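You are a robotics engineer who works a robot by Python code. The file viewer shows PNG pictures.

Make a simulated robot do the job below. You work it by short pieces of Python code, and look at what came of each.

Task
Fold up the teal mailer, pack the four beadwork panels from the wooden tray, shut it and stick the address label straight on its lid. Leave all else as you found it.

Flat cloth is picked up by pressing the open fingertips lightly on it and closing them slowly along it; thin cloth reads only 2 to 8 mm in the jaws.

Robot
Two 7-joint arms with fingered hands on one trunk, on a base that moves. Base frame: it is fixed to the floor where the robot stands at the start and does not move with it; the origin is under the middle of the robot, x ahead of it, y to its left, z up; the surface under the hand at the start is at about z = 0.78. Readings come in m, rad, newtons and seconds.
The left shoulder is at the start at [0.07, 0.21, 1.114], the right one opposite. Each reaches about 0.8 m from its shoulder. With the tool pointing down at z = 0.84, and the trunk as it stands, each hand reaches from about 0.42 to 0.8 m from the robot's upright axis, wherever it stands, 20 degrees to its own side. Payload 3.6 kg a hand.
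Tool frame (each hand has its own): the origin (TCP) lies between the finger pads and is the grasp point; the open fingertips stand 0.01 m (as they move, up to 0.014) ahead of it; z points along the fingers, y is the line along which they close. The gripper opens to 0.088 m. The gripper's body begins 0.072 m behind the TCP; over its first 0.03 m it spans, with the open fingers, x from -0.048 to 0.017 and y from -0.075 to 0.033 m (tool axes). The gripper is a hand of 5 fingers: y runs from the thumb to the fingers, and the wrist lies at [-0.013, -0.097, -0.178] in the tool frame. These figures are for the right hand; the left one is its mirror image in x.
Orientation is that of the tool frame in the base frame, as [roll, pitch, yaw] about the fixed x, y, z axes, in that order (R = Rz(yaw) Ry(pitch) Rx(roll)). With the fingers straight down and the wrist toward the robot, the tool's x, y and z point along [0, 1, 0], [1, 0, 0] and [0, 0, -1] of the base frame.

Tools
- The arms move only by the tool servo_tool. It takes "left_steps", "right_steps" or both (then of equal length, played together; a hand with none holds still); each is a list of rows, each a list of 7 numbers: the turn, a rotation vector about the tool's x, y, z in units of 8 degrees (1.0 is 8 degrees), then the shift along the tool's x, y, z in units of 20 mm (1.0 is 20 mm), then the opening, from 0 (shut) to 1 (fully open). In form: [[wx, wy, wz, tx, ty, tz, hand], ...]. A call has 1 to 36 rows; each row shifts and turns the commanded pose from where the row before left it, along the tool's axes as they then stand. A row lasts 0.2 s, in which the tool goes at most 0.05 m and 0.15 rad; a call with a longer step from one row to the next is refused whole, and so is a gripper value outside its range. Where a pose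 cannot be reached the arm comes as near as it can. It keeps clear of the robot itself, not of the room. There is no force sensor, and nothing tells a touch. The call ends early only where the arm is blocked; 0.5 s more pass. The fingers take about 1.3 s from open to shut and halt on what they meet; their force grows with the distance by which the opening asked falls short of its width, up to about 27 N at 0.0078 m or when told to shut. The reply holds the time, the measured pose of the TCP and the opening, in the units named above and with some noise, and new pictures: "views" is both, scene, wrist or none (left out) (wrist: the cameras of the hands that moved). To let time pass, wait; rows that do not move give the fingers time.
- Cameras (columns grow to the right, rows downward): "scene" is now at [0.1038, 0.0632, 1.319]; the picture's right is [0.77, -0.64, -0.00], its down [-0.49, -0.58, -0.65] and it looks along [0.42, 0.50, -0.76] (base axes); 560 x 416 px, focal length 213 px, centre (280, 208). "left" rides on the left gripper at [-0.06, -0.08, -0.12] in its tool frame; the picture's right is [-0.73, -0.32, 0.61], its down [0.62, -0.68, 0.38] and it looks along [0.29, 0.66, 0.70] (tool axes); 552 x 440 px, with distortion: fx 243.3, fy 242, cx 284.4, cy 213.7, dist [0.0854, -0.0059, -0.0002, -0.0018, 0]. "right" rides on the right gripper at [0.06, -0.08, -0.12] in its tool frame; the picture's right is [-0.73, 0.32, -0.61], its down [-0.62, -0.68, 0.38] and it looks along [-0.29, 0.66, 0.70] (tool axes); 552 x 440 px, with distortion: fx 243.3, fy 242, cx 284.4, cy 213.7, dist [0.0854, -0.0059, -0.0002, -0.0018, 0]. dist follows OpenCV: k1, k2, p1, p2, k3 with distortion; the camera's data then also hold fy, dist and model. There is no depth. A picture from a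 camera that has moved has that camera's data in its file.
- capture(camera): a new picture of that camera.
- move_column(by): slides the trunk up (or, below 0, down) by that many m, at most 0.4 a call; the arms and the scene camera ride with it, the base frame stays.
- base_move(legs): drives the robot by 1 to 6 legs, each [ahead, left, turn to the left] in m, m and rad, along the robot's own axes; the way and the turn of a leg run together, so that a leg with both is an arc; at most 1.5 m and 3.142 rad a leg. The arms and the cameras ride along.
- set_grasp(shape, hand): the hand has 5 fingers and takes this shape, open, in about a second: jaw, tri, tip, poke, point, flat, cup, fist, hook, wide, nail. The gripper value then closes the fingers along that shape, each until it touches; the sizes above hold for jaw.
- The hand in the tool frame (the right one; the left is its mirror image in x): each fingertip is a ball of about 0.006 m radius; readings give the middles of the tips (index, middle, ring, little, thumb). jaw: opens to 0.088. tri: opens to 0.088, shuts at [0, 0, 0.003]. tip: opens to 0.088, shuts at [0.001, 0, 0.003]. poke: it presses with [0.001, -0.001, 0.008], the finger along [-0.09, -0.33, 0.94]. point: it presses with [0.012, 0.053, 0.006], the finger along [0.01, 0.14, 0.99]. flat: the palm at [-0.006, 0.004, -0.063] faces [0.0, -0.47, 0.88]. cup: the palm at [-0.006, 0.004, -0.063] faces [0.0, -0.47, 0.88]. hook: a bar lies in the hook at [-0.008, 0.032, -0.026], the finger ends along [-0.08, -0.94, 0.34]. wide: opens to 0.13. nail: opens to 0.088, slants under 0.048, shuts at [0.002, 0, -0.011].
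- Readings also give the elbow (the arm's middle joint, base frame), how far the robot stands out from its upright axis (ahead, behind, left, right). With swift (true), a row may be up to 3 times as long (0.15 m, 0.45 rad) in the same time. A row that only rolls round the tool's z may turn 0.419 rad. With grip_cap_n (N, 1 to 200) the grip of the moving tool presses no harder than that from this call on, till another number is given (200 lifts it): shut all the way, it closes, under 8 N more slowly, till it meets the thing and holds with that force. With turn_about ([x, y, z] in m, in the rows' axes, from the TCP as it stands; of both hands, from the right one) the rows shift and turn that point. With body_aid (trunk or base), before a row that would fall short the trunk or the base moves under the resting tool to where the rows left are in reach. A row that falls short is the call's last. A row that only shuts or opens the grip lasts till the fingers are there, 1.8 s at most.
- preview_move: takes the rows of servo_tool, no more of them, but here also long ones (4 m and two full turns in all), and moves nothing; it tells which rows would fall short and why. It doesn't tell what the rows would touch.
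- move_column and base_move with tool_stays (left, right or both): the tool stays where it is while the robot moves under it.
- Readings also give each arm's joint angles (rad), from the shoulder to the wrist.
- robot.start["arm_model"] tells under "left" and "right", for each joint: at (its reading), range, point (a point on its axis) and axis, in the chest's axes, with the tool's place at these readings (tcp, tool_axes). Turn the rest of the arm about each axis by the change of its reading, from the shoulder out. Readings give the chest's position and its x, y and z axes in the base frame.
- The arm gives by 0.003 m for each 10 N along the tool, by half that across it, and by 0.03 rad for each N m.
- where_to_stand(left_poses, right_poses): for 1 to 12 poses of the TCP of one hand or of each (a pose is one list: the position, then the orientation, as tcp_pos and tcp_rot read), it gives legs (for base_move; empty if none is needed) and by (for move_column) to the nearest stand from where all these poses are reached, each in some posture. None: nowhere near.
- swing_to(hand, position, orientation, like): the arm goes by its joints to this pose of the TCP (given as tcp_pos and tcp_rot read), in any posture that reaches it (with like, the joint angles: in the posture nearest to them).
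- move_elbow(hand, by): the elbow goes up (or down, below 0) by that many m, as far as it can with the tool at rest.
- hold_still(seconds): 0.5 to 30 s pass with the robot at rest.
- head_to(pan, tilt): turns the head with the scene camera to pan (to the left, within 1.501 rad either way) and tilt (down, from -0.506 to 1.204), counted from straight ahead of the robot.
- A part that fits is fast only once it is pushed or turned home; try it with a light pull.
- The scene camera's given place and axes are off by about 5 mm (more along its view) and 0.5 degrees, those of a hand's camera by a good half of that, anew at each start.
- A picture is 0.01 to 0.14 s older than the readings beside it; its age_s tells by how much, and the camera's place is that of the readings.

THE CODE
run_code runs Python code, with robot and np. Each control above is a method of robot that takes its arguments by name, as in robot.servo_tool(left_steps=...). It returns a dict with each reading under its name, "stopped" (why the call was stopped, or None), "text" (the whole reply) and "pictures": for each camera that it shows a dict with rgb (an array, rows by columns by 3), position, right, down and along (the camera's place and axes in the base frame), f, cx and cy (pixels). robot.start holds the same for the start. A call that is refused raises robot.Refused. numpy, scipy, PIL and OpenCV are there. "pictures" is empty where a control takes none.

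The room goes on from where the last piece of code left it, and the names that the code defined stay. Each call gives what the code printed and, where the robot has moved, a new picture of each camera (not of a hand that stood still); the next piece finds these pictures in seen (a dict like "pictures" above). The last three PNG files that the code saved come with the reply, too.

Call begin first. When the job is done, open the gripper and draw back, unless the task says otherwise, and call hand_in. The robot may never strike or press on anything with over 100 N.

Request:
begin()

```text
The code runs in /workdir/runs/start0.
time: 0.0
left_tcp_pos: [0.3459, 0.4312, 1.0364]
left_tcp_rot: [-3.141, 0.002, 1.571]
left_gripper_width: 0.0877
left_shape: jaw
left_fingertips: [[-0.0048, 0.0489, 0.0014], [0.0088, 0.0495, 0.0031], [0.0227, 0.0506, -0.0001], [0.0358, 0.0478, -0.0156], [0.0, -0.0499, 0.0011]]
left_joint angles: [0.785, 2.264, -0.768, 2.257, 1.895, -0.747, 0.215]
left_elbow: [-0.0452, 0.4605, 1.2593]
right_tcp_pos: [0.5679, 0.0151, 1.0084]
right_tcp_rot: [-3.141, 0.0, 1.571]
right_gripper_width: 0.0875
right_shape: jaw
right_fingertips: [[0.0047, 0.0483, 0.002], [-0.0098, 0.0506, 0.0032], [-0.0227, 0.0499, -0.0008], [-0.0355, 0.0478, -0.0158], [-0.0002, -0.0498, 0.0015]]
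right_joint angles: [1.799, 0.297, -1.628, 1.604, -1.981, 1.412, -1.789]
right_elbow: [0.3651, -0.2718, 1.1842]
trunk travel left (down, up): [-0.65, 0.29]
robot x, y, heading: [-0.0019, -0.0044, 0.002]
stands out: [0.632, 0.267, 0.532, 0.33]
chest position: [0.0027, 0.0015, 1.1133]
chest axes: [[1.0, 0.0, -0.002], [0.0, 1.0, -0.0014], [0.002, 0.0014, 1.0]]
head pan, tilt: [0.874, 0.86]
at 0 s; pictures: scene, right, left
```

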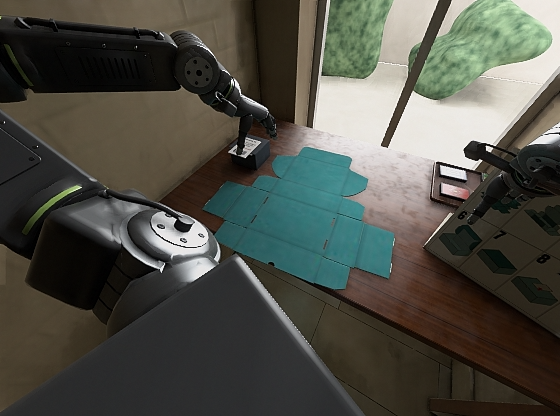

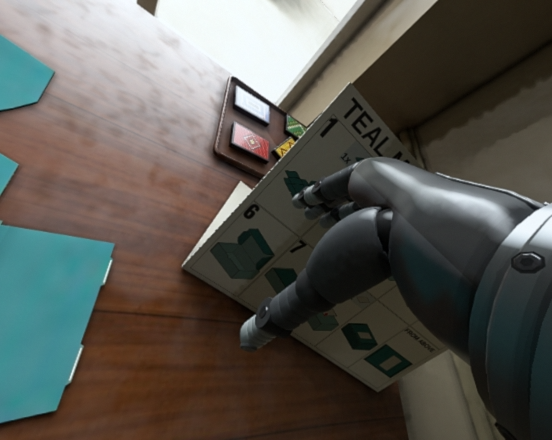

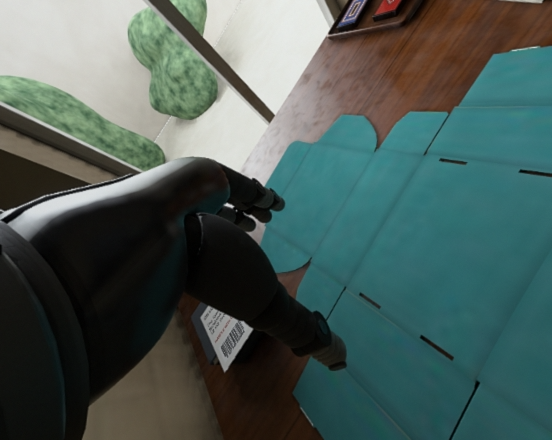

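```python
import numpy as np, cv2
from PIL import Image
print(robot.start.keys())
for k,v in robot.start.items():
    if k not in('pictures','text'): print(k,v)
for k,p in robot.start['pictures'].items():
    print(k,{a:b for a,b in p.items() if a!='rgb'})
def up(p,name,s=2,box=None):
    im=p['rgb'] if isinstance(p,dict) else p
    if box: im=im[box[1]:box[3],box[0]:box[2]]
    Image.fromarray(cv2.resize(np.asarray(im,dtype=np.uint8),None,fx=s,fy=s,interpolation=cv2.INTER_CUBIC)).save(name)
up(robot.start['pictures']['scene'],'a.png',2.5)
up(robot.start['pictures']['right'],'b.png',2.5)
```

```text
dict_keys(['stopped', 'text', 'time', 'left_tcp_pos', 'left_tcp_rot', 'left_gripper_width', 'left_shape', 'left_fingertips', 'left_joint angles', 'left_elbow', 'right_tcp_pos', 'right_tcp_rot', 'right_gripper_width', 'right_shape', 'right_fingertips', 'right_joint angles', 'right_elbow', 'trunk travel left (down, up)', 'robot x, y, heading', 'stands out', 'chest position', 'chest axes', 'head pan, tilt', 'pictures', 'arm_model'])
stopped None
time 0.0
left_tcp_pos [0.3459, 0.4312, 1.0364]
left_tcp_rot [-3.141, 0.002, 1.571]
left_gripper_width 0.0877
left_shape jaw
left_fingertips [[-0.0048, 0.0489, 0.0014], [0.0088, 0.0495, 0.0031], [0.0227, 0.0506, -0.0001], [0.0358, 0.0478, -0.0156], [0.0, -0.0499, 0.0011]]
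left_joint angles [0.785, 2.264, -0.768, 2.257, 1.895, -0.747, 0.215]
left_elbow [-0.0452, 0.4605, 1.2593]
right_tcp_pos [0.5679, 0.0151, 1.0084]
right_tcp_rot [-3.141, 0.0, 1.571]
right_gripper_width 0.0875
right_shape jaw
right_fingertips [[0.0047, 0.0483, 0.002], [-0.0098, 0.0506, 0.0032], [-0.0227, 0.0499, -0.0008], [-0.0355, 0.0478, -0.0158], [-0.0002, -0.0498, 0.0015]]
right_joint angles [1.799, 0.297, -1.628, 1.604, -1.981, 1.412, -1.789]
right_elbow [0.3651, -0.2718, 1.1842]
trunk travel left (down, up) [-0.65, 0.29]
robot x, y, heading [-0.0019, -0.0044, 0.002]
stands out [0.632, 0.267, 0.532, 0.33]
chest position [0.0027, 0.0015, 1.1133]
chest axes [[1.0, 0.0, -0.002], [0.0, 1.0, -0.0014], [0.002, 0.0014, 1.0]]
head pan, tilt [0.874, 0.86]
arm_model {'left': {'at': [0.78522, 2.26317, -0.76829, 2.25671, 1.89473, -0.74735, 0.21398], 'range': [[-1.15192, 2.96706], [-0.40143, 2.56563], [-2.56563, 2.56563], [0.03491, 2.51327], [-2.86234, 2.86234], [-1.41372, 1.41372], [-3.00197, 3.00197]], 'point': [[0.0678, 0.1408, 0.0005], [0.0678, 0.2087, 0.0006], [0.0262, 0.2795, 0.0421], [-0.0451, 0.4576, 0.143], [0.0517, 0.4696, 0.1385], [0.2442, 0.4411, 0.1022], [0.2774, 0.4412, 0.0583]], 'axis': [[0.0, -1.0, -0.0014], [0.7058, -0.001, 0.7084], [0.4523, -0.7691, -0.4517], [-0.0983, 0.4603, -0.8823], [-0.9724, 0.144, 0.1835], [-0.1692, -0.977, -0.1301], [-0.6041, -0.0015, 0.7969]], 'slides': [False, False, False, False, False, False, False], 'tcp': [0.3416, 0.4288, -0.0754], 'tool_axes': [[0.0001, 1.0, 0.0019], [1.0, -0.0001, 0.0029], [0.0029, 0.0019, -1.0]]}, 'right': {'at': [1.79926, 0.29618, -1.62909, 1.60413, -1.98112, 1.4111, -1.78826], 'range': [[-1.15192, 2.96706], [-0.40143, 2.56563], [-2.56563, 2.56563], [0.03491, 2.51327], [-2.86234, 2.86234], [-1.41372, 1.41372], [-3.00197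, 3.00197]], 'point': [[0.0678, -0.1439, 0.0001], [0.0678, -0.2119, 0.0], [0.1535, -0.2387, 0.02], [0.3621, -0.2737, 0.0672], [0.4143, -0.1914, 0.0739], [0.4669, -0.0005, 0.0747], [0.5001, -0.0005, 0.0308]], 'axis': [[0.0, -1.0, -0.0014], [0.2283, 0.0014, -0.9736], [0.9312, -0.2922, 0.218], [-0.2114, 0.0543, 0.9759], [0.2658, 0.964, 0.0039], [-0.7782, 0.217, -0.5894], [0.6041, 0.0016, -0.7969]], 'slides': [False, False, False, False, False, False, False], 'tcp': [0.5643, 0.0124, -0.1029], 'tool_axes': [[0.0, 1.0, 0.002], [1.0, 0.0, 0.0028], [0.0028, 0.002, -1.0]]}}
scene {'position': array([0.1038, 0.0632, 1.319 ]), 'right': array([ 7.676e-01, -6.410e-01, -6.000e-04]), 'down': array([-0.4873, -0.583 , -0.6501]), 'along': array([ 0.4164,  0.4993, -0.7598]), 'f': 212.8, 'cx': 280.0, 'cy': 208.0, 'age_s': 0.054}
right {'position': array([0.49  , 0.0742, 1.1297]), 'right': array([ 0.3221, -0.7254,  0.6084]), 'down': array([-0.6814, -0.6237, -0.3829]), 'along': array([ 0.6572, -0.2912, -0.6952]), 'f': 243.3, 'cx': 284.4, 'cy': 213.7, 'fy': 242.0, 'dist': array([ 0.0854, -0.0059, -0.0002, -0.0018,  0.    ]), 'model': 'radial', 'age_s': 0.024}
left {'position': array([0.2668, 0.3725, 1.155 ]), 'right': array([-0.3222, -0.7268, -0.6066]), 'down': array([-0.683 ,  0.6221, -0.3827]), 'along': array([ 0.6555,  0.2911, -0.6968]), 'f': 243.3, 'cx': 284.4, 'cy': 213.7, 'fy': 242.0, 'dist': array([ 0.0854, -0.0059, -0.0002, -0.0018,  0.    ]), 'model': 'radial', 'age_s': 0.035}
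at 0 s; pictures: a.png, b.png
```

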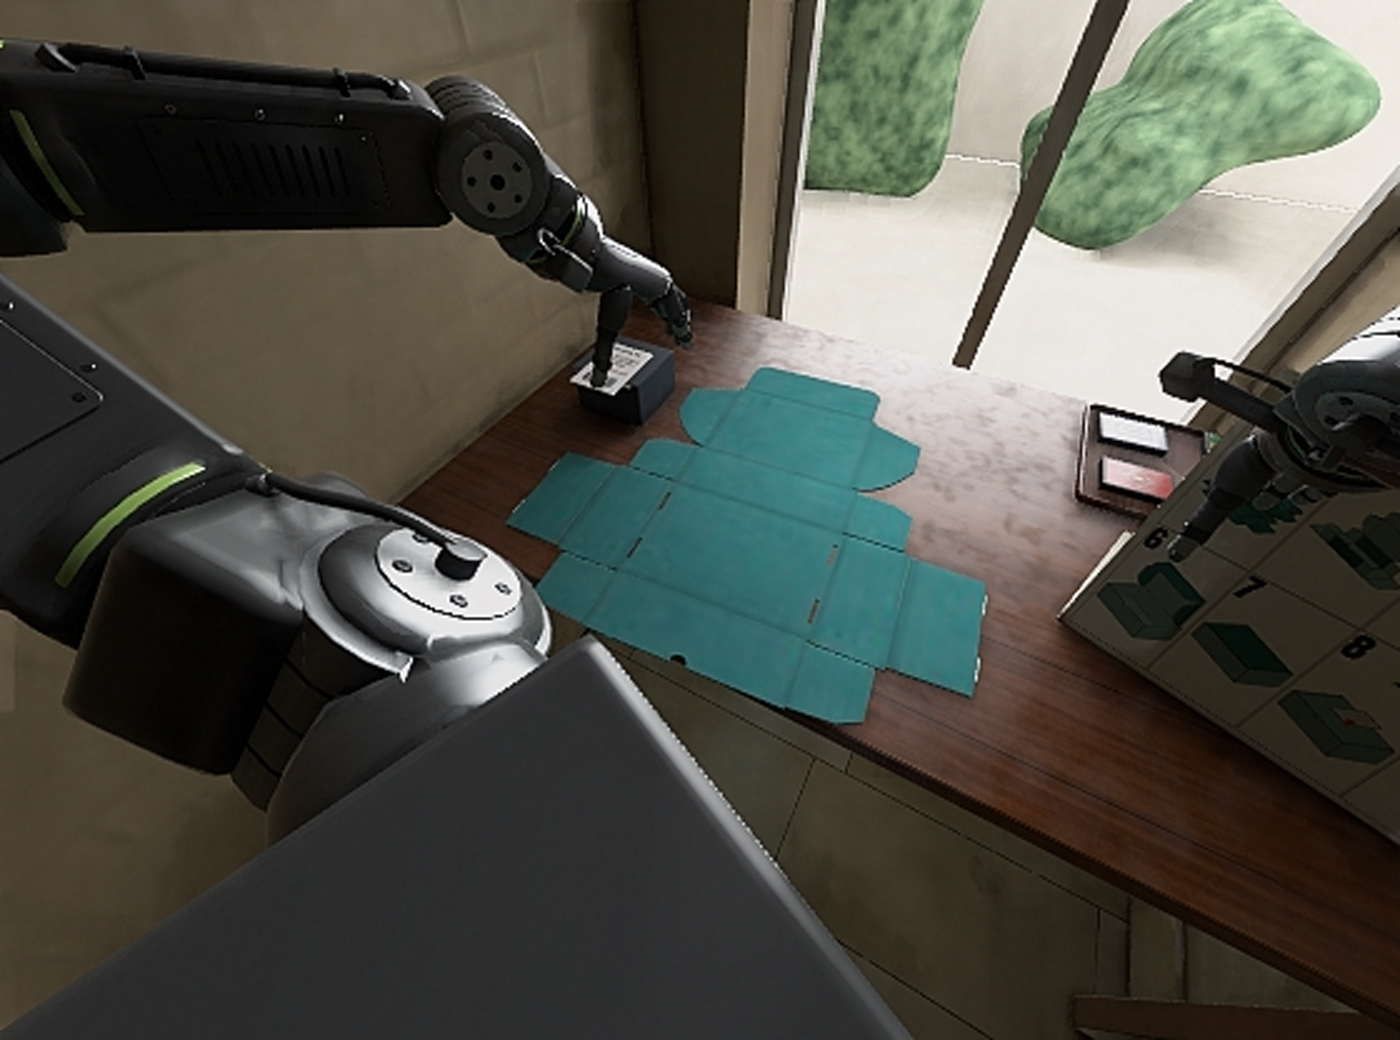

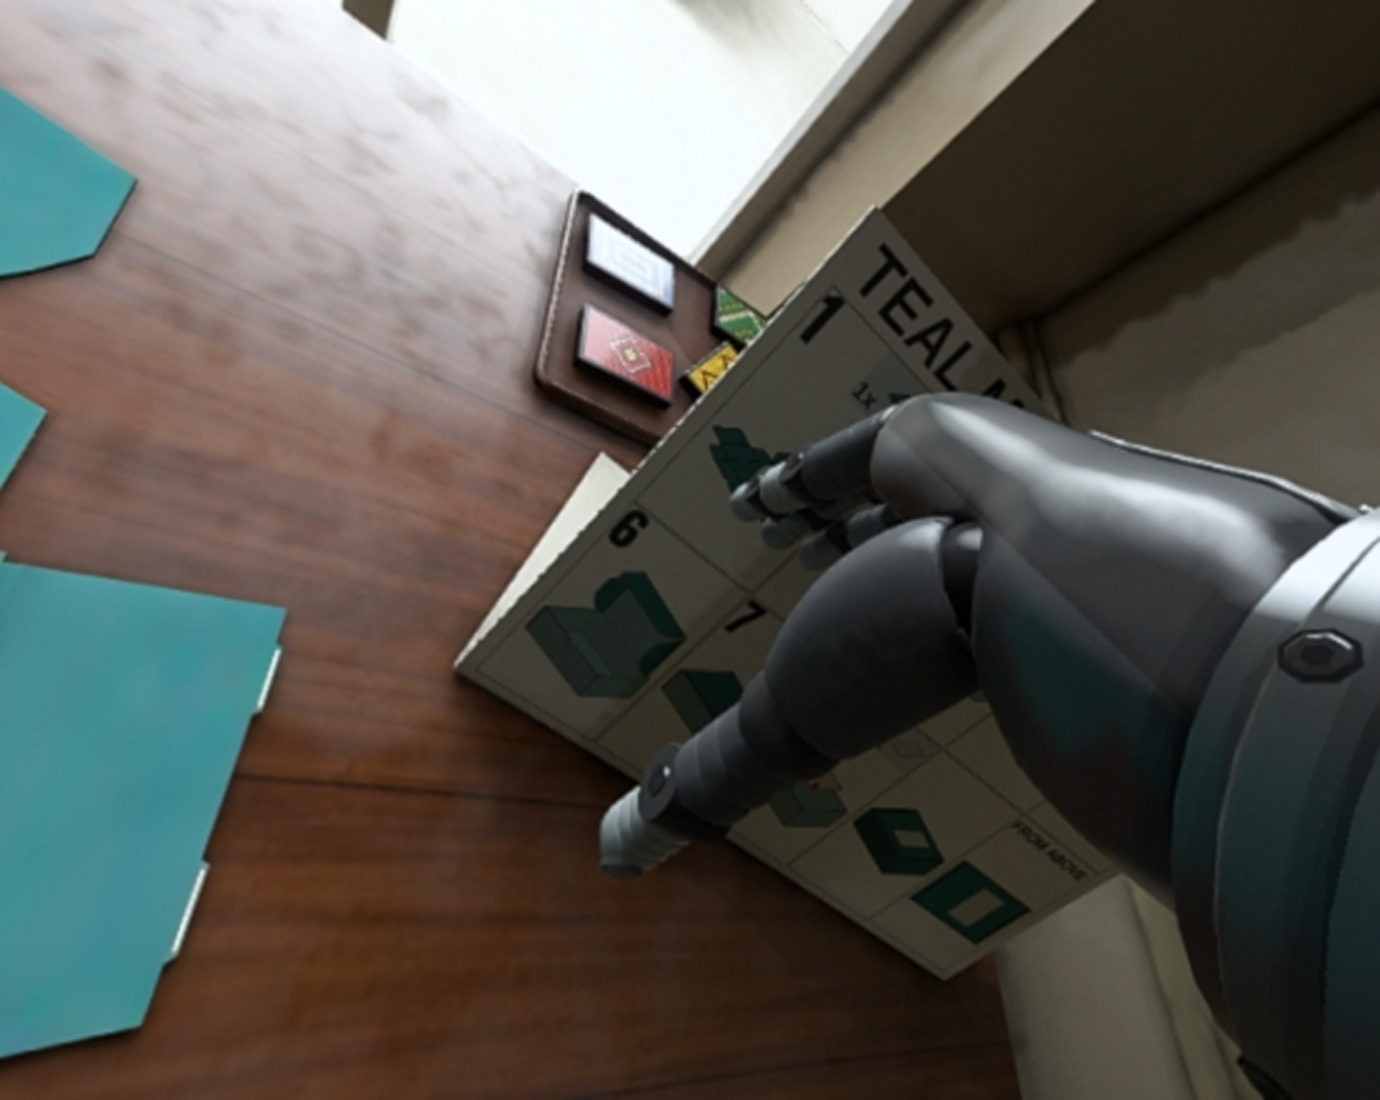

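```python
from scipy.spatial.transform import Rotation as Rot, Slerp
import time
def Rrpy(r): return Rot.from_euler('xyz',r).as_matrix()
def rpy(R): return Rot.from_matrix(R).as_euler('xyz')
def proj(p,X):
    X=np.asarray(X,float); d=X-np.asarray(p['position'])
    x=d@np.asarray(p['right']); y=d@np.asarray(p['down']); z=d@np.asarray(p['along'])
    z=np.where(z<1e-3,1e-3,z)
    x=x/z;y=y/z
    if 'dist' in p and p['dist'] is not None:
        k1,k2,p1,p2,k3=p['dist']; r2=np.minimum(x*x+y*y,6); g=1+k1*r2+k2*r2**2+k3*r2**3
        x,y=x*g+2*p1*x*y+p2*(r2+2*x*x), y*g+p1*(r2+2*y*y)+2*p2*x*y
    return np.stack([p['f']*x+p['cx'],p.get('fy',p['f'])*y+p['cy']],-1)
def ray(p,u,v):
    if 'dist' in p and p['dist'] is not None:
        K=np.array([[p['f'],0,p['cx']],[0,p.get('fy',p['f']),p['cy']],[0,0,1]])
        x,y=cv2.undistortPoints(np.array([[[u,v]]],float),K,np.asarray(p['dist'],float))[0,0]
    else: x=(u-p['cx'])/p['f']; y=(v-p['cy'])/p['f']
    d=x*np.asarray(p['right'])+y*np.asarray(p['down'])+np.asarray(p['along'])
    return np.asarray(p['position'],float),d/np.linalg.norm(d)
def hit(p,u,v,z=0.78):
    o,d=ray(p,u,v); return o+d*(z-o[2])/d[2]
def tri(obs):
    A=np.zeros((3,3));b=np.zeros(3);rs=[]
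    for p,u,v in obs:
        o,d=ray(p,u,v);M=np.eye(3)-np.outer(d,d);A+=M;b+=M@o;rs.append((o,M))
    X=np.linalg.solve(A,b)
    return X,[round(float(np.linalg.norm(M@(X-o))),4) for o,M in rs]
def top(p,name,xr,yr,z=0.78,res=0.001,grid=0.05,gain=1.0):
    xs=np.arange(xr[1],xr[0],-res); ys=np.arange(yr[1],yr[0],-res)
    X,Y=np.meshgrid(xs,ys,indexing='ij')
    uv=proj(p,np.stack([X,Y,np.full_like(X,z)],-1)).astype(np.float32)
    im=cv2.remap(np.asarray(p['rgb'],dtype=np.uint8),uv[...,0],uv[...,1],cv2.INTER_CUBIC)
    im=np.clip(im*gain,0,255).astype(np.uint8).copy()
    if grid:
        ov=im.copy()
        for x in np.arange(np.ceil(xr[0]/grid)*grid,xr[1],grid):
            r=int(round((xr[1]-x)/res)); cv2.line(ov,(0,r),(im.shape[1],r),(255,255,0),1)
        for y in np.arange(np.ceil(yr[0]/grid)*grid,yr[1],grid):
            c=int(round((yr[1]-y)/res)); cv2.line(ov,(c,0),(c,im.shape[0]),(255,255,0),1)
        im=cv2.addWeighted(im,0.75,ov,0.25,0)
        for x in np.arange(np.ceil(xr[0]/grid)*grid,xr[1],grid):
            r=int(round((xr[1]-x)/res)); cv2.putText(im,'%.2f'%x,(2,r-2),0,0.4,(255,255,0),1)
        for y in np.arange(np.ceil(yr[0]/grid)*grid,yr[1],grid):
            c=int(round((yr[1]-y)/res)); cv2.putText(im,'%.2f'%y,(c+2,12),0,0.4,(255,255,0),1)
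    if name: Image.fromarray(im).save(name)
    return im
P0=robot.start['pictures']
top(P0['scene'],'a.png',(0.0,1.1),(-0.4,1.0),res=0.0012,grid=0.1,gain=1.3)
top(P0['left'],'b.png',(0.0,1.1),(-0.4,1.0),res=0.0012,grid=0.1,gain=1.3)
top(P0['right'],'c.png',(0.0,1.1),(-0.4,1.0),res=0.0012,grid=0.1,gain=1.3)
```

```text
at 0 s; pictures: a.png, b.png, c.png
```

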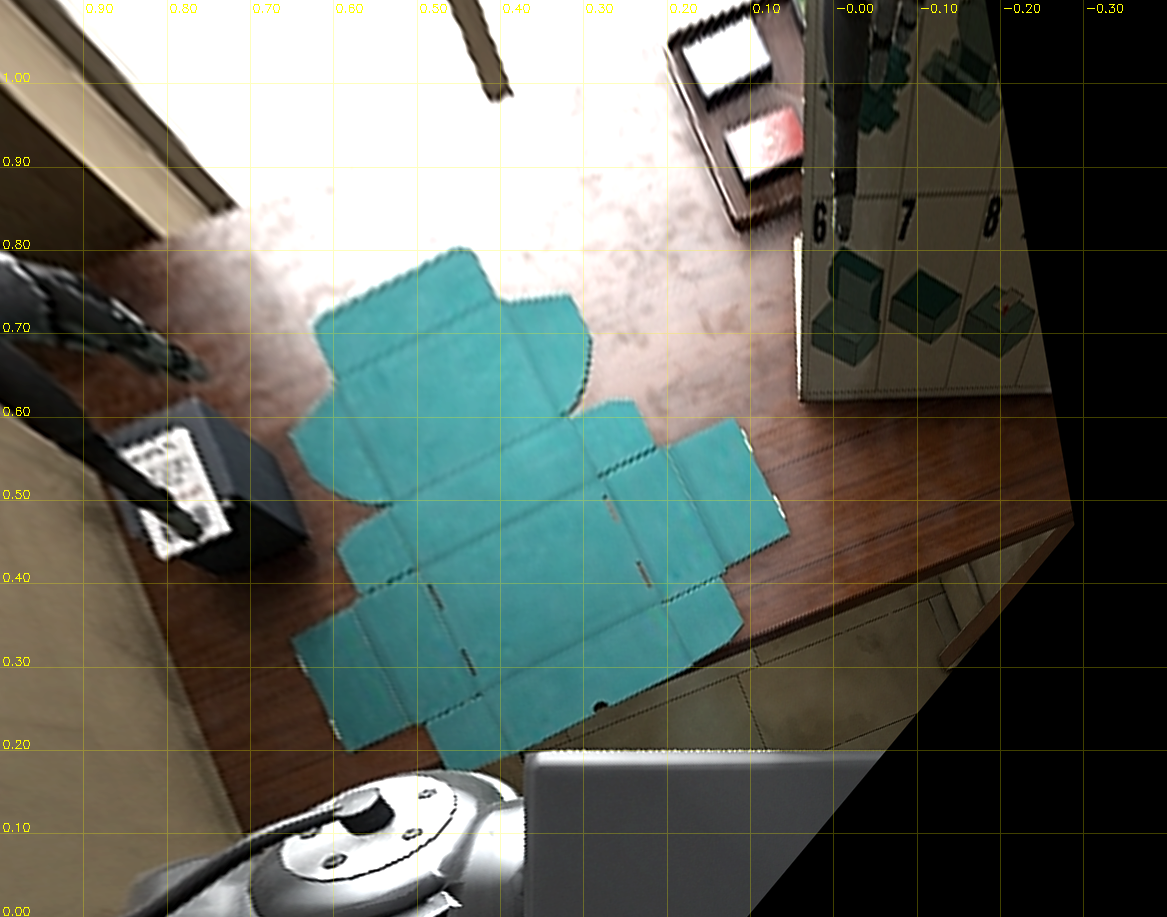

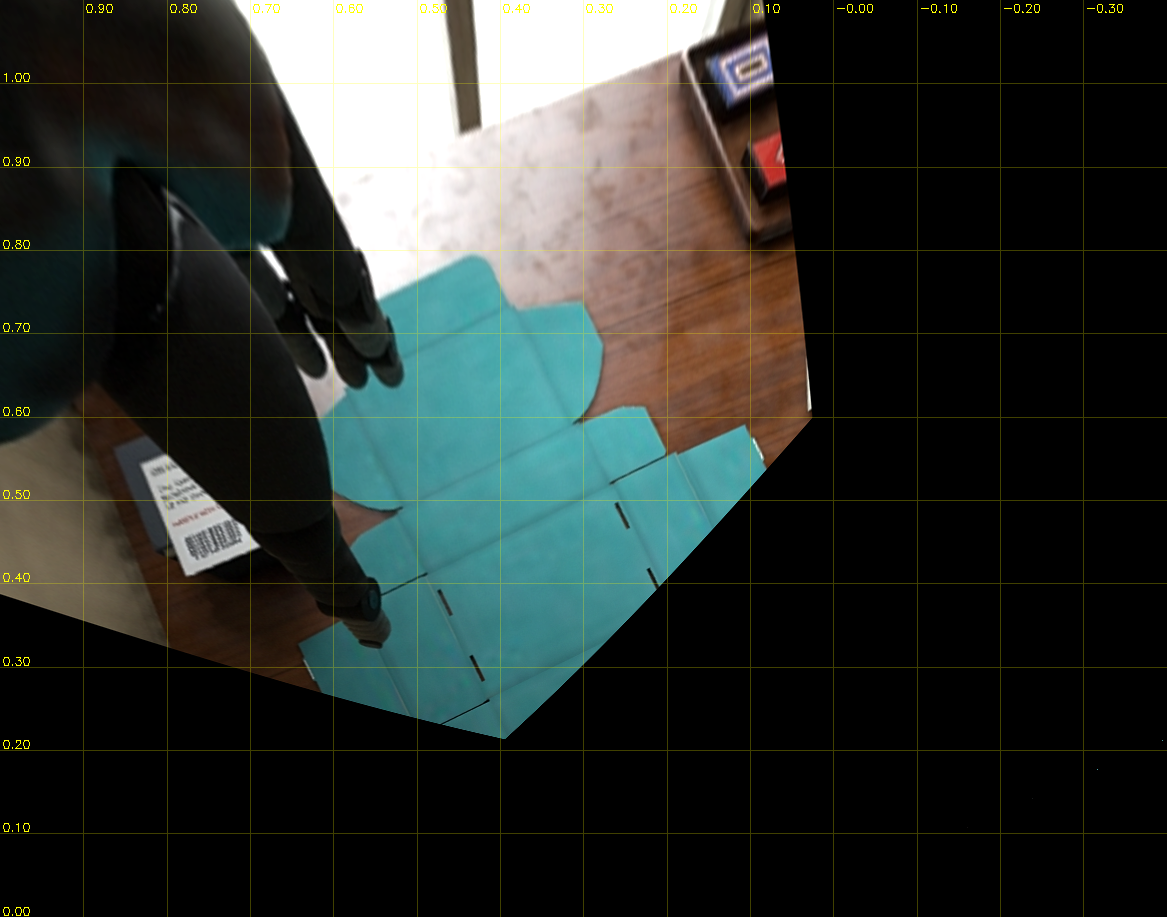

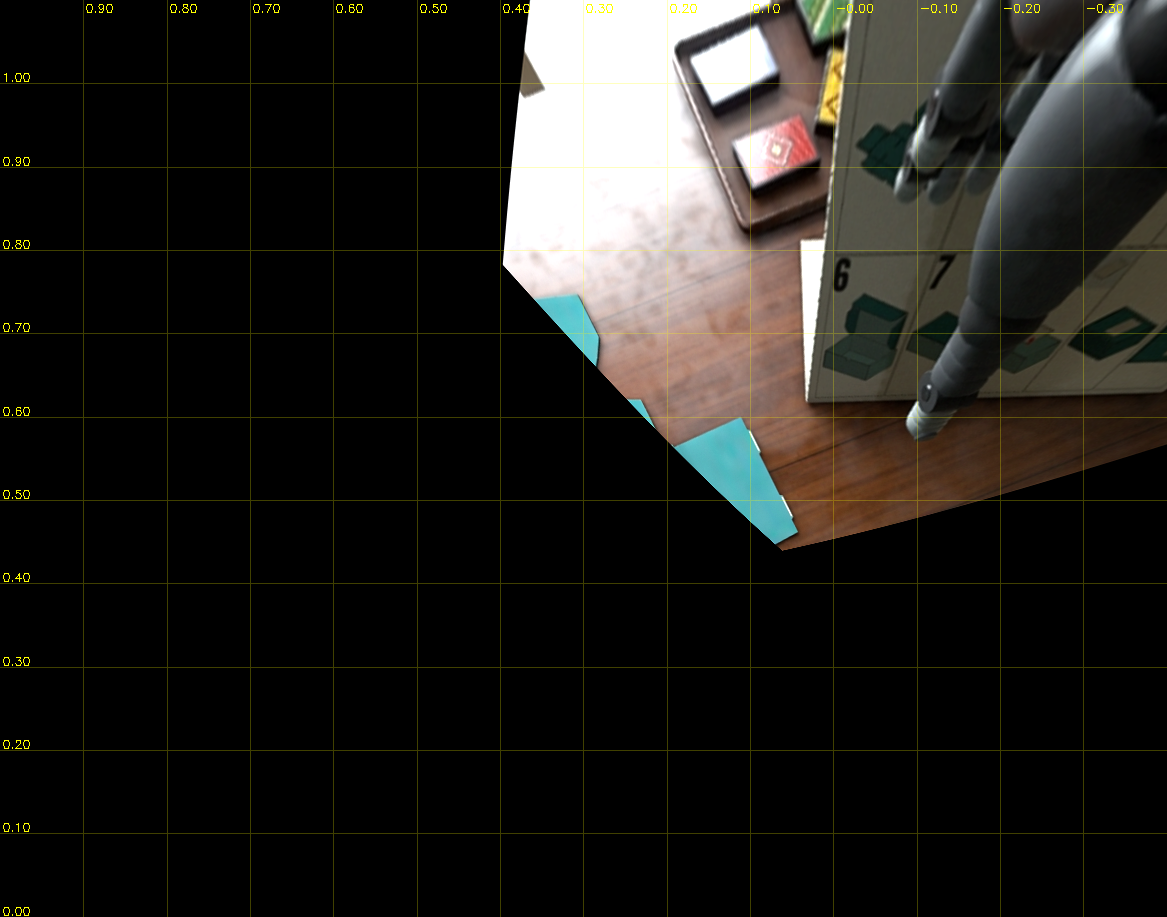

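```python
LAST={}
def upd(r):
    for k,v in r.items():
        if k not in('pictures','text'): LAST[k]=v
    return r
upd(robot.start)
def meas(h): return np.array(LAST[h+'_tcp_pos'],float),Rrpy(LAST[h+'_tcp_rot'])
CMD={h:[*meas(h),1.0] for h in('left','right')}
def sync(h=None):
    for hh in ([h] if h else ['left','right']):
        CMD[hh][0],CMD[hh][1]=meas(hh)
def rows_between(p0,R0,g0,p1,R1,g1,n):
    rows=[];sl=Slerp([0,1],Rot.from_matrix([R0,R1]));pp,RR=p0,R0
    for i in range(1,n+1):
        t=i/n;p=p0+(p1-p0)*t;R=sl(t).as_matrix()
        w=Rot.from_matrix(RR.T@R).as_rotvec();d=RR.T@(p-pp)
        rows.append([*(w/np.radians(8)),*(d/0.02),float(np.clip(g0+(g1-g0)*t,0,1))]);pp,RR=p,R
    return [[float(x) for x in r] for r in rows]
def nrows(p0,R0,p1,R1,v,w):
    return max(1,int(np.ceil(max(np.linalg.norm(p1-p0)/v,Rot.from_matrix(R0.T@R1).magnitude()/w)-1e-6)))
r=upd(robot.head_to(pan=-0.1,tilt=0.6))
up(r['pictures']['scene'],'a.png',2.5)
p0,R0,g=CMD['right']
p1=p0+np.array([-0.12,-0.12,0.05])
rows=rows_between(p0,R0,g,p1,R0,g,6)
print(robot.preview_move(right_steps=rows)['text'])
```

```text
every row is in reach
right fingertips at the last pose, as now bent (base frame): [[0.496, -0.101, 1.057], [0.497, -0.115, 1.056], [0.497, -0.129, 1.059], [0.495, -0.142, 1.075], [0.397, -0.106, 1.058]]
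at 2 s; pictures: scene, a.png
```

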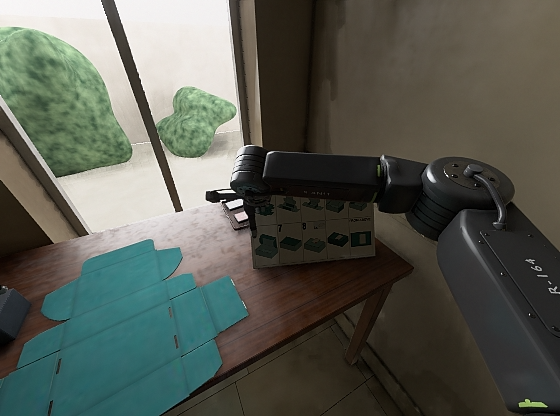

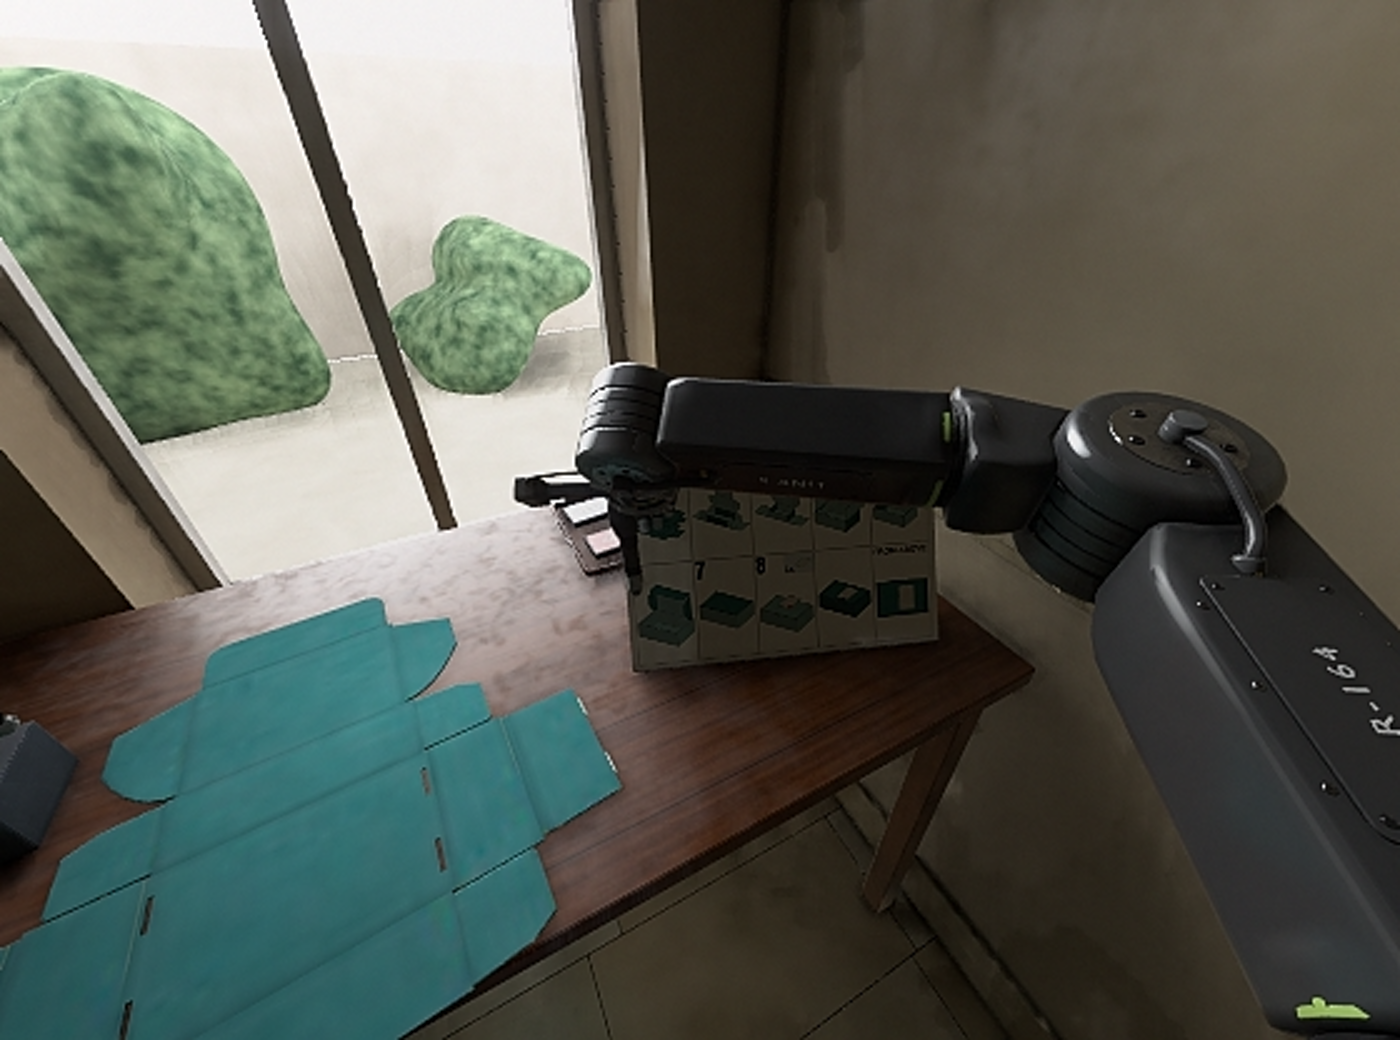

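```python
def Rz(a): return Rot.from_euler('z',a,degrees=True).as_matrix()
def Ry(a): return Rot.from_euler('y',a,degrees=True).as_matrix()
def Rx(a): return Rot.from_euler('x',a,degrees=True).as_matrix()
RD=np.array([[0,1,0],[1,0,0],[0,0,-1.]])
def plan(wp,v=0.03,w=0.12):
    # wp: list of dict(left=(p,R,g), right=..., n=)
    hs=[h for h in('left','right') if any(h in x for x in wp)]
    cur={h:list(CMD[h]) for h in hs}; rows={h:[] for h in hs}; states={h:[] for h in hs}
    for x in wp:
        tg={}
        for h in hs:
            t=x.get(h,(None,None,None))
            tg[h]=[cur[h][0] if t[0] is None else np.array(t[0],float),cur[h][1] if t[1] is None else t[1],cur[h][2] if t[2] is None else t[2]]
        n=max(nrows(cur[h][0],cur[h][1],tg[h][0],tg[h][1],x.get('v',v),x.get('w',w)) for h in hs); n=max(n,x.get('n',1))
        for h in hs:
            rr=rows_between(*cur[h],*tg[h],n); rows[h]+=rr
            p,R=cur[h][0],cur[h][1]
            for q in rr:
                p=p+R@(np.array(q[3:6])*0.02); R=R@Rot.from_rotvec(np.array(q[:3])*np.radians(8)).as_matrix(); states[h].append([p,R,q[6]])
            cur[h]=tg[h]
    return hs,rows,states
def err(h):
    p,R=meas(h); return p-CMD[h][0], Rot.from_matrix(R@CMD[h][1].T).as_rotvec()
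def run(wp,v=0.03,w=0.12,views='none',quiet=False,**kw):
    hs,rows,states=plan(wp,v,w); N=len(rows[hs[0]])
    for i in range(0,N,36):
        a={h+'_steps':rows[h][i:i+36] for h in hs}
        r=upd(robot.servo_tool(**a,views=views if i+36>=N else 'none',**kw))
        for h in hs: CMD[h]=list(states[h][min(i+35,N-1)])
        if r['stopped']:
            print('STOPPED',r['stopped']); print(r['text'][:600]); 
            for h in hs: print(h,'err',err(h))
            for h in hs: sync(h)
            return r
    if not quiet:
        for h in hs:
            e,a=err(h); print(h,'at',np.round(meas(h)[0],4),'err mm',np.round(e*1000,1),'deg',np.round(np.degrees(a),1),'w',LAST[h+'_gripper_width'])
    return r
def prev(wp,v=0.03,w=0.12):
    hs,rows,states=plan(wp,v,w)
    if len(rows[hs[0]])>36: hs,rows,states=plan([{k:x[k] for k in x if k in('left','right')} for x in wp],10,10)
    t=robot.preview_move(**{h+'_steps':rows[h] for h in hs})['text']; print(t); return t
def go(h,p=None,R=None,g=None,**kw):
    n=kw.pop('n',1)
    return run([{h:(p,R,g),'n':n}],**kw)
wp=[{'right':([0.47,-0.1,1.02],None,None)},{'right':([0.48,-0.25,0.99],Ry(-35)@RD,None)}]
prev(wp)
r=run(wp,views='both')
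print(r['text'])
up(r['pictures']['right'],'a.png',2.5)
up(r['pictures']['scene'],'b.png',2.5)
```

```text
right hand would fall short: row 11, 12 (row 11: joint 4 at its end (1 is at the shoulder); short by 0.006 m and 0.035 rad; the last pose is in reach with the trunk moved by 0.05 m; with body_aid the robot looks for a place from which the rows are in reach)
right fingertips at the last pose, as now bent (base frame): [[0.521, -0.246, 1.017], [0.522, -0.26, 1.017], [0.52, -0.274, 1.02], [0.509, -0.287, 1.032], [0.439, -0.251, 0.961]]
right at [ 0.4794 -0.2187  0.9972] err mm [-0.6 31.3  7.2] deg [ 0.   7.7 -0.2] w 0.0877
time: 5.2
left_tcp_pos: [0.3451, 0.4313, 1.0366]
left_tcp_rot: [-3.141, 0.002, 1.571]
left_gripper_width: 0.0877
left_shape: jaw
left_fingertips: [[-0.0048, 0.0489, 0.0014], [0.0088, 0.0495, 0.0031], [0.0227, 0.0506, -0.0001], [0.0358, 0.0478, -0.0156], [0.0, -0.0499, 0.0011]]
left_joint angles: [0.78, 2.258, -0.771, 2.255, 1.89, -0.744, 0.216]
left_elbow: [-0.0414, 0.4595, 1.2577]
right_tcp_pos: [0.4794, -0.2187, 0.9972]
right_tcp_rot: [2.665, 0.0, 1.568]
right_gripper_width: 0.0877
right_shape: jaw
right_fingertips: [[0.0047, 0.0483, 0.002], [-0.0098, 0.0506, 0.0032], [-0.0227, 0.0499, -0.0008], [-0.0355, 0.0478, -0.0158], [-0.0002, -0.0498, 0.0015]]
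right_joint angles: [2.128, 1.222, -2.197, 2.512, -2.707, 1.178, -1.525]
right_elbow: [0.1866, -0.4892, 1.1682]
right hand out of reach, approached as far as the arm can: row 11 (row 11: joint 4 at its end (1 is at the shoulder); short by 0.007 m and 0.035 rad)
right joints allow a turn about the tool's z of: [0.0, -0.873]
trunk travel left (down, up): [-0.65, 0.29]
robot x, y, heading: [-0.0019, -0.0044, 0.002]
stands out: [0.533, 0.267, 0.531, 0.557]
chest position: [0.0011, 0.0012, 1.1157]
chest axes: [[1.0, 0.0, -0.0012], [0.0, 1.0, -0.0003], [0.0012, 0.0003, 1.0]]
head pan, tilt: [-0.098, 0.599]
at 5 s; pictures: scene, right, a.png, b.png
```

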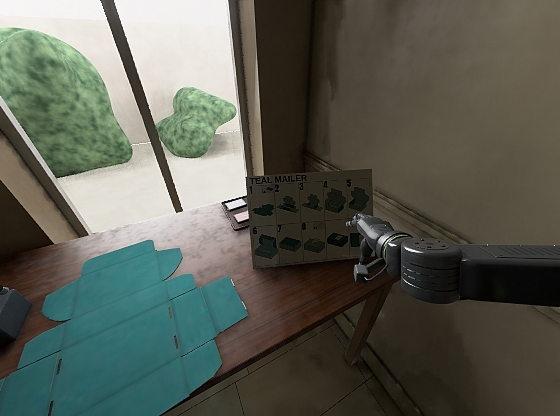

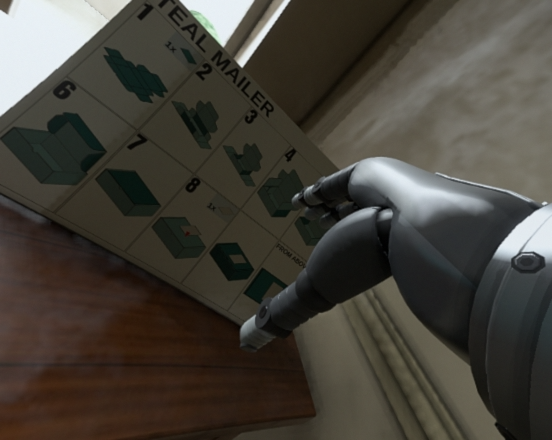

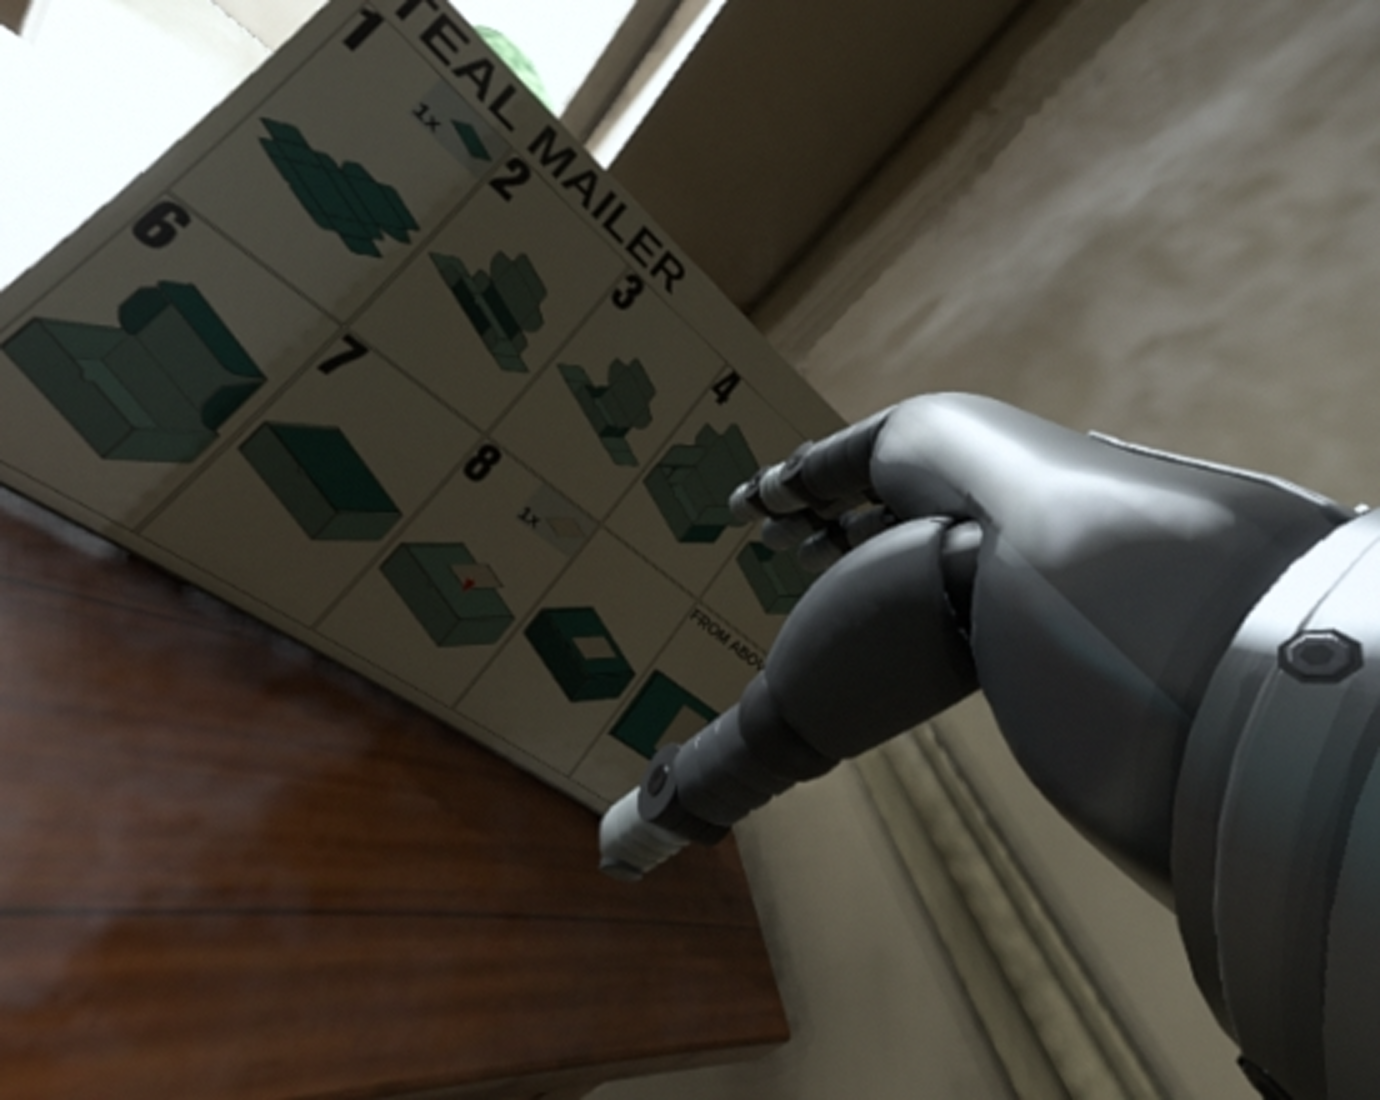

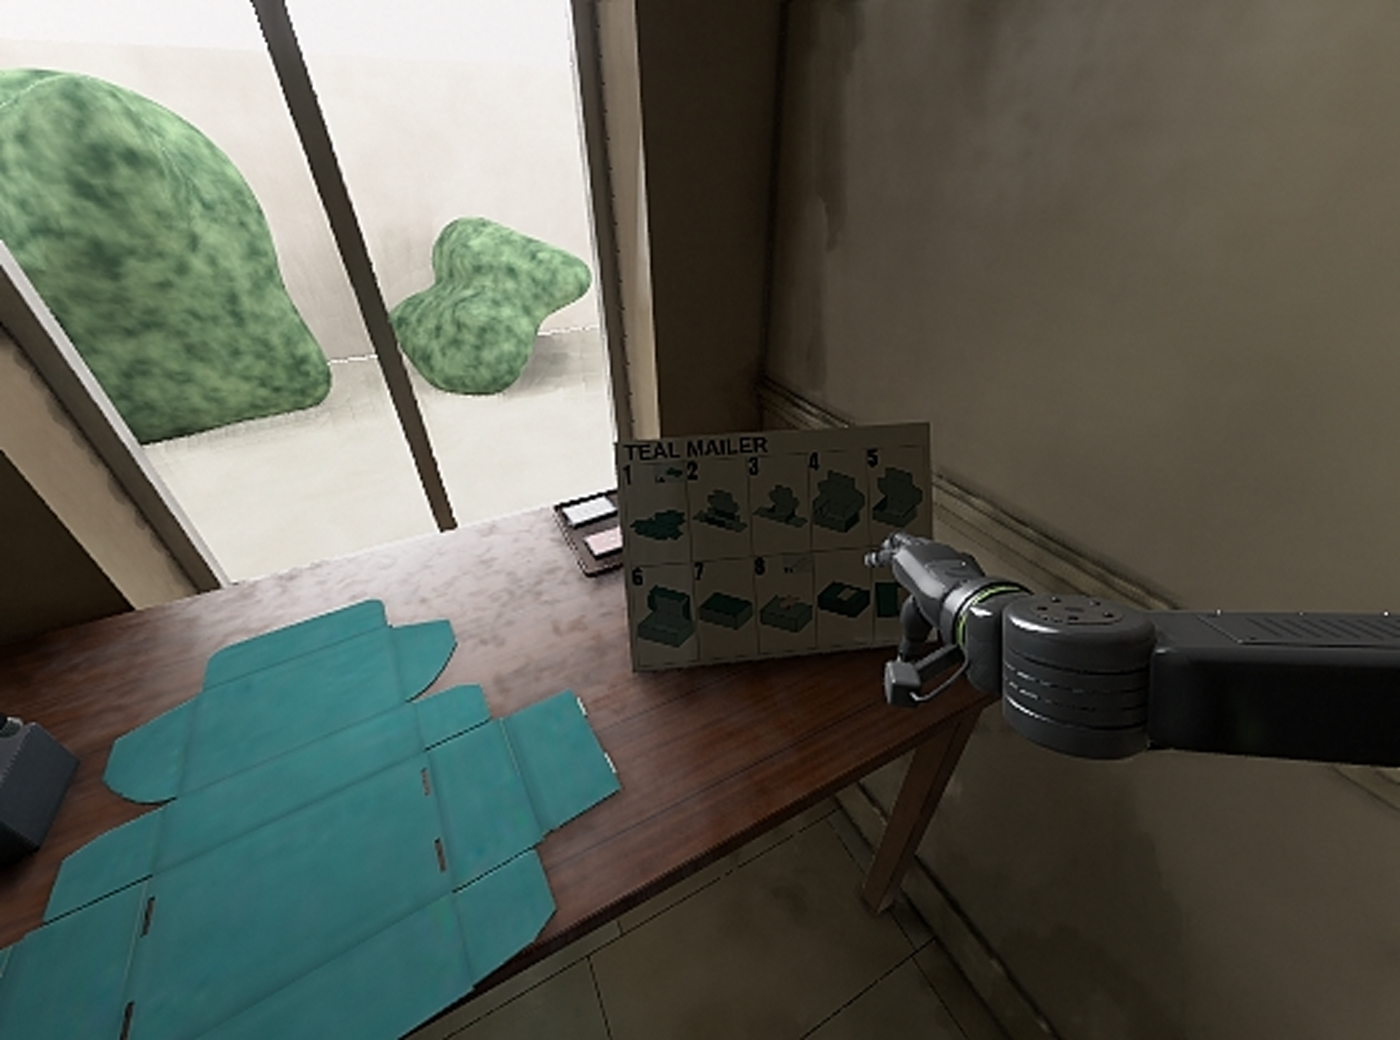

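```python
sync()
S=r['pictures']['scene']
TL,e=tri([(S,616/2.5,441/2.5),(P0['right'],876/2.5,207/2.5)]);print(TL,e)
BL,e=tri([(S,634/2.5,671/2.5),(P0['right'],455/2.5,666/2.5),(P0['scene'],1060/2.5,617/2.5)]);print(BL,e)
BR=hit(P0['right'],945/2.5,980/2.5,BL[2]);print(BR)
def plane_view(p,name,O,U,V,w,h,res=0.0004,gain=2.0):
    a=np.arange(0,w,res);b=np.arange(0,h,res)
    A,B=np.meshgrid(a,b)
    uv=proj(p,O+A[...,None]*U+B[...,None]*V).astype(np.float32)
    im=cv2.remap(np.asarray(p['rgb'],dtype=np.uint8),uv[...,0],uv[...,1],cv2.INTER_CUBIC)
    im=np.clip(im*gain,0,255).astype(np.uint8)
    Image.fromarray(im).save(name)
U=(BR-BL)/np.linalg.norm(BR-BL);V=(BL-TL)/np.linalg.norm(BL-TL)
print(np.linalg.norm(BR-BL),np.linalg.norm(BL-TL),U@V)
plane_view(r['pictures']['right'],'a.png',TL,U,V,0.46,0.32,0.00033,2.5)
```

```text
[0.75500763 0.03674503 1.04936587] [0.0002, 0.0002]
[0.61714429 0.0342225  0.78393982] [0.0029, 0.0021, 0.0045]
[ 0.62881511 -0.39079493  0.78393982]
0.42517763082980903 0.2991047516198613 -0.004221481162491486
at 5 s; pictures: a.png
```

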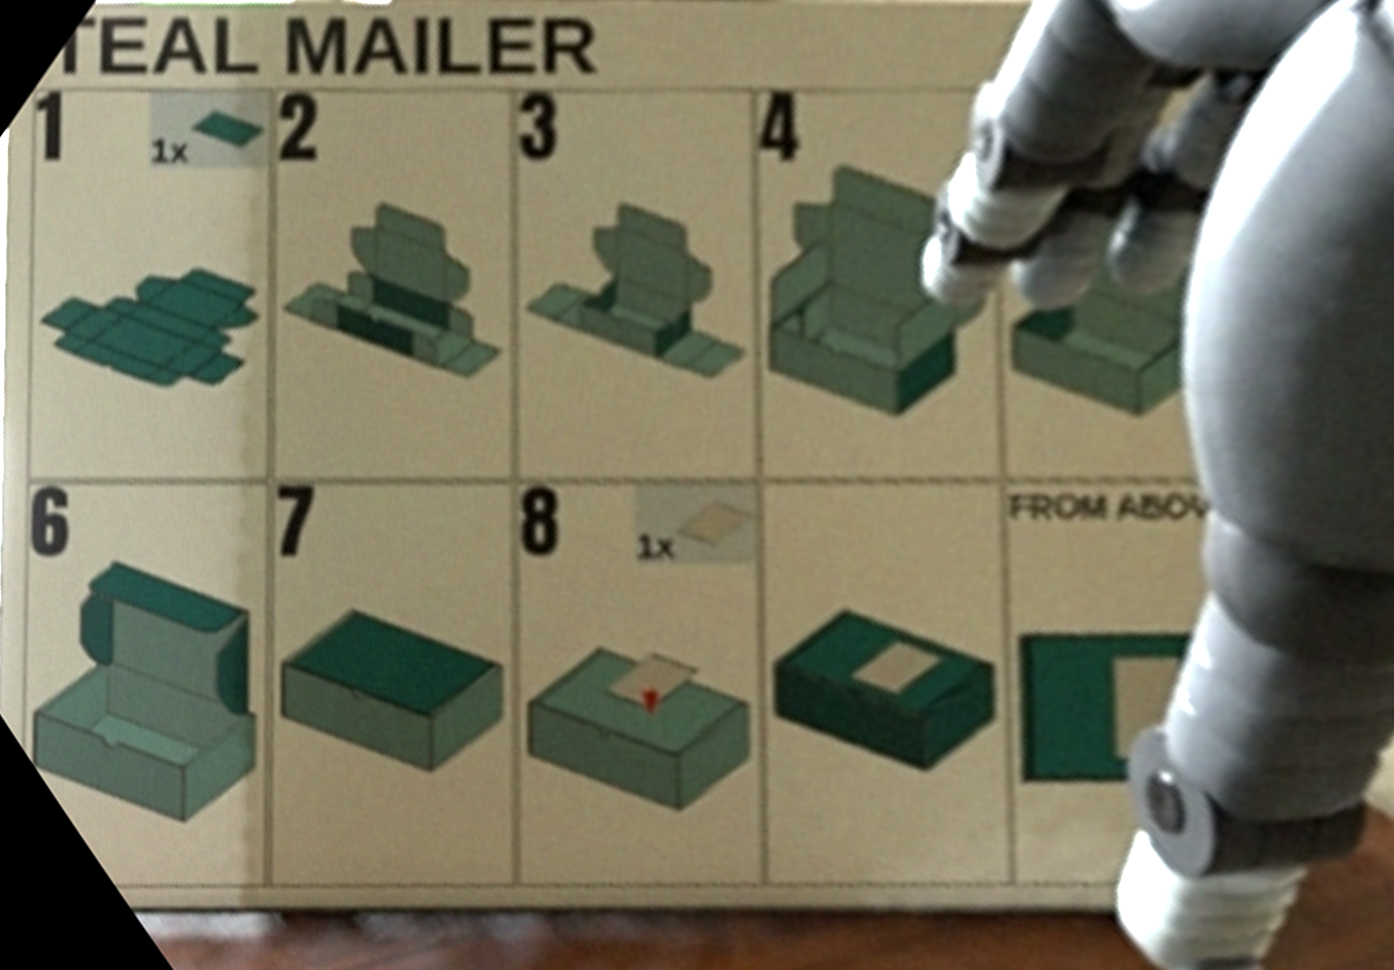

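```python
def run(wp,v=0.03,w=0.12,views='none',quiet=False,**kw):
    hs,rows,states=plan(wp,v,w); N=len(rows[hs[0]])
    for i in range(0,N,36):
        a={h+'_steps':rows[h][i:i+36] for h in hs}
        r=upd(robot.servo_tool(**a,views=views if i+36>=N else 'none',**kw))
        for h in hs: CMD[h]=list(states[h][min(i+35,N-1)])
        odd=[l for l in r['text'].split('\n') if ('out of reach' in l or 'blocked' in l or 'short' in l or 'backed' in l)]
        if r['stopped'] or odd:
            print('STOPPED',r['stopped'],odd)
            for h in hs: print(h,'at',meas(h)[0],'err',np.round(err(h)[0]*1000,1),np.round(np.degrees(err(h)[1]),1))
            for h in hs: sync(h)
            r['bad']=True
            return r
    if not quiet:
        for h in hs:
            e,a=err(h); print(h,'at',np.round(meas(h)[0],4),'err mm',np.round(e*1000,1),'deg',np.round(np.degrees(a),1),'w',LAST[h+'_gripper_width'])
    return r
wp=[{'right':([0.60,-0.36,1.0],Ry(-27)@RD,None)}]
prev(wp)
r=run(wp,views='wrist')
plane_view(r['pictures']['right'],'a.png',TL+U*0.12,U,V,0.32,0.32,0.00028,2.5)
```

```text
every row is in reach
right fingertips at the last pose, as now bent (base frame): [[0.644, -0.355, 1.021], [0.645, -0.369, 1.02], [0.644, -0.383, 1.023], [0.635, -0.396, 1.036], [0.555, -0.36, 0.977]]
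right at [ 0.5989 -0.3606  0.9991] err mm [-1.1 -0.6 -0.9] deg [0.1 0.1 0.1] w 0.0877
at 7 s; pictures: scene, right, a.png
```

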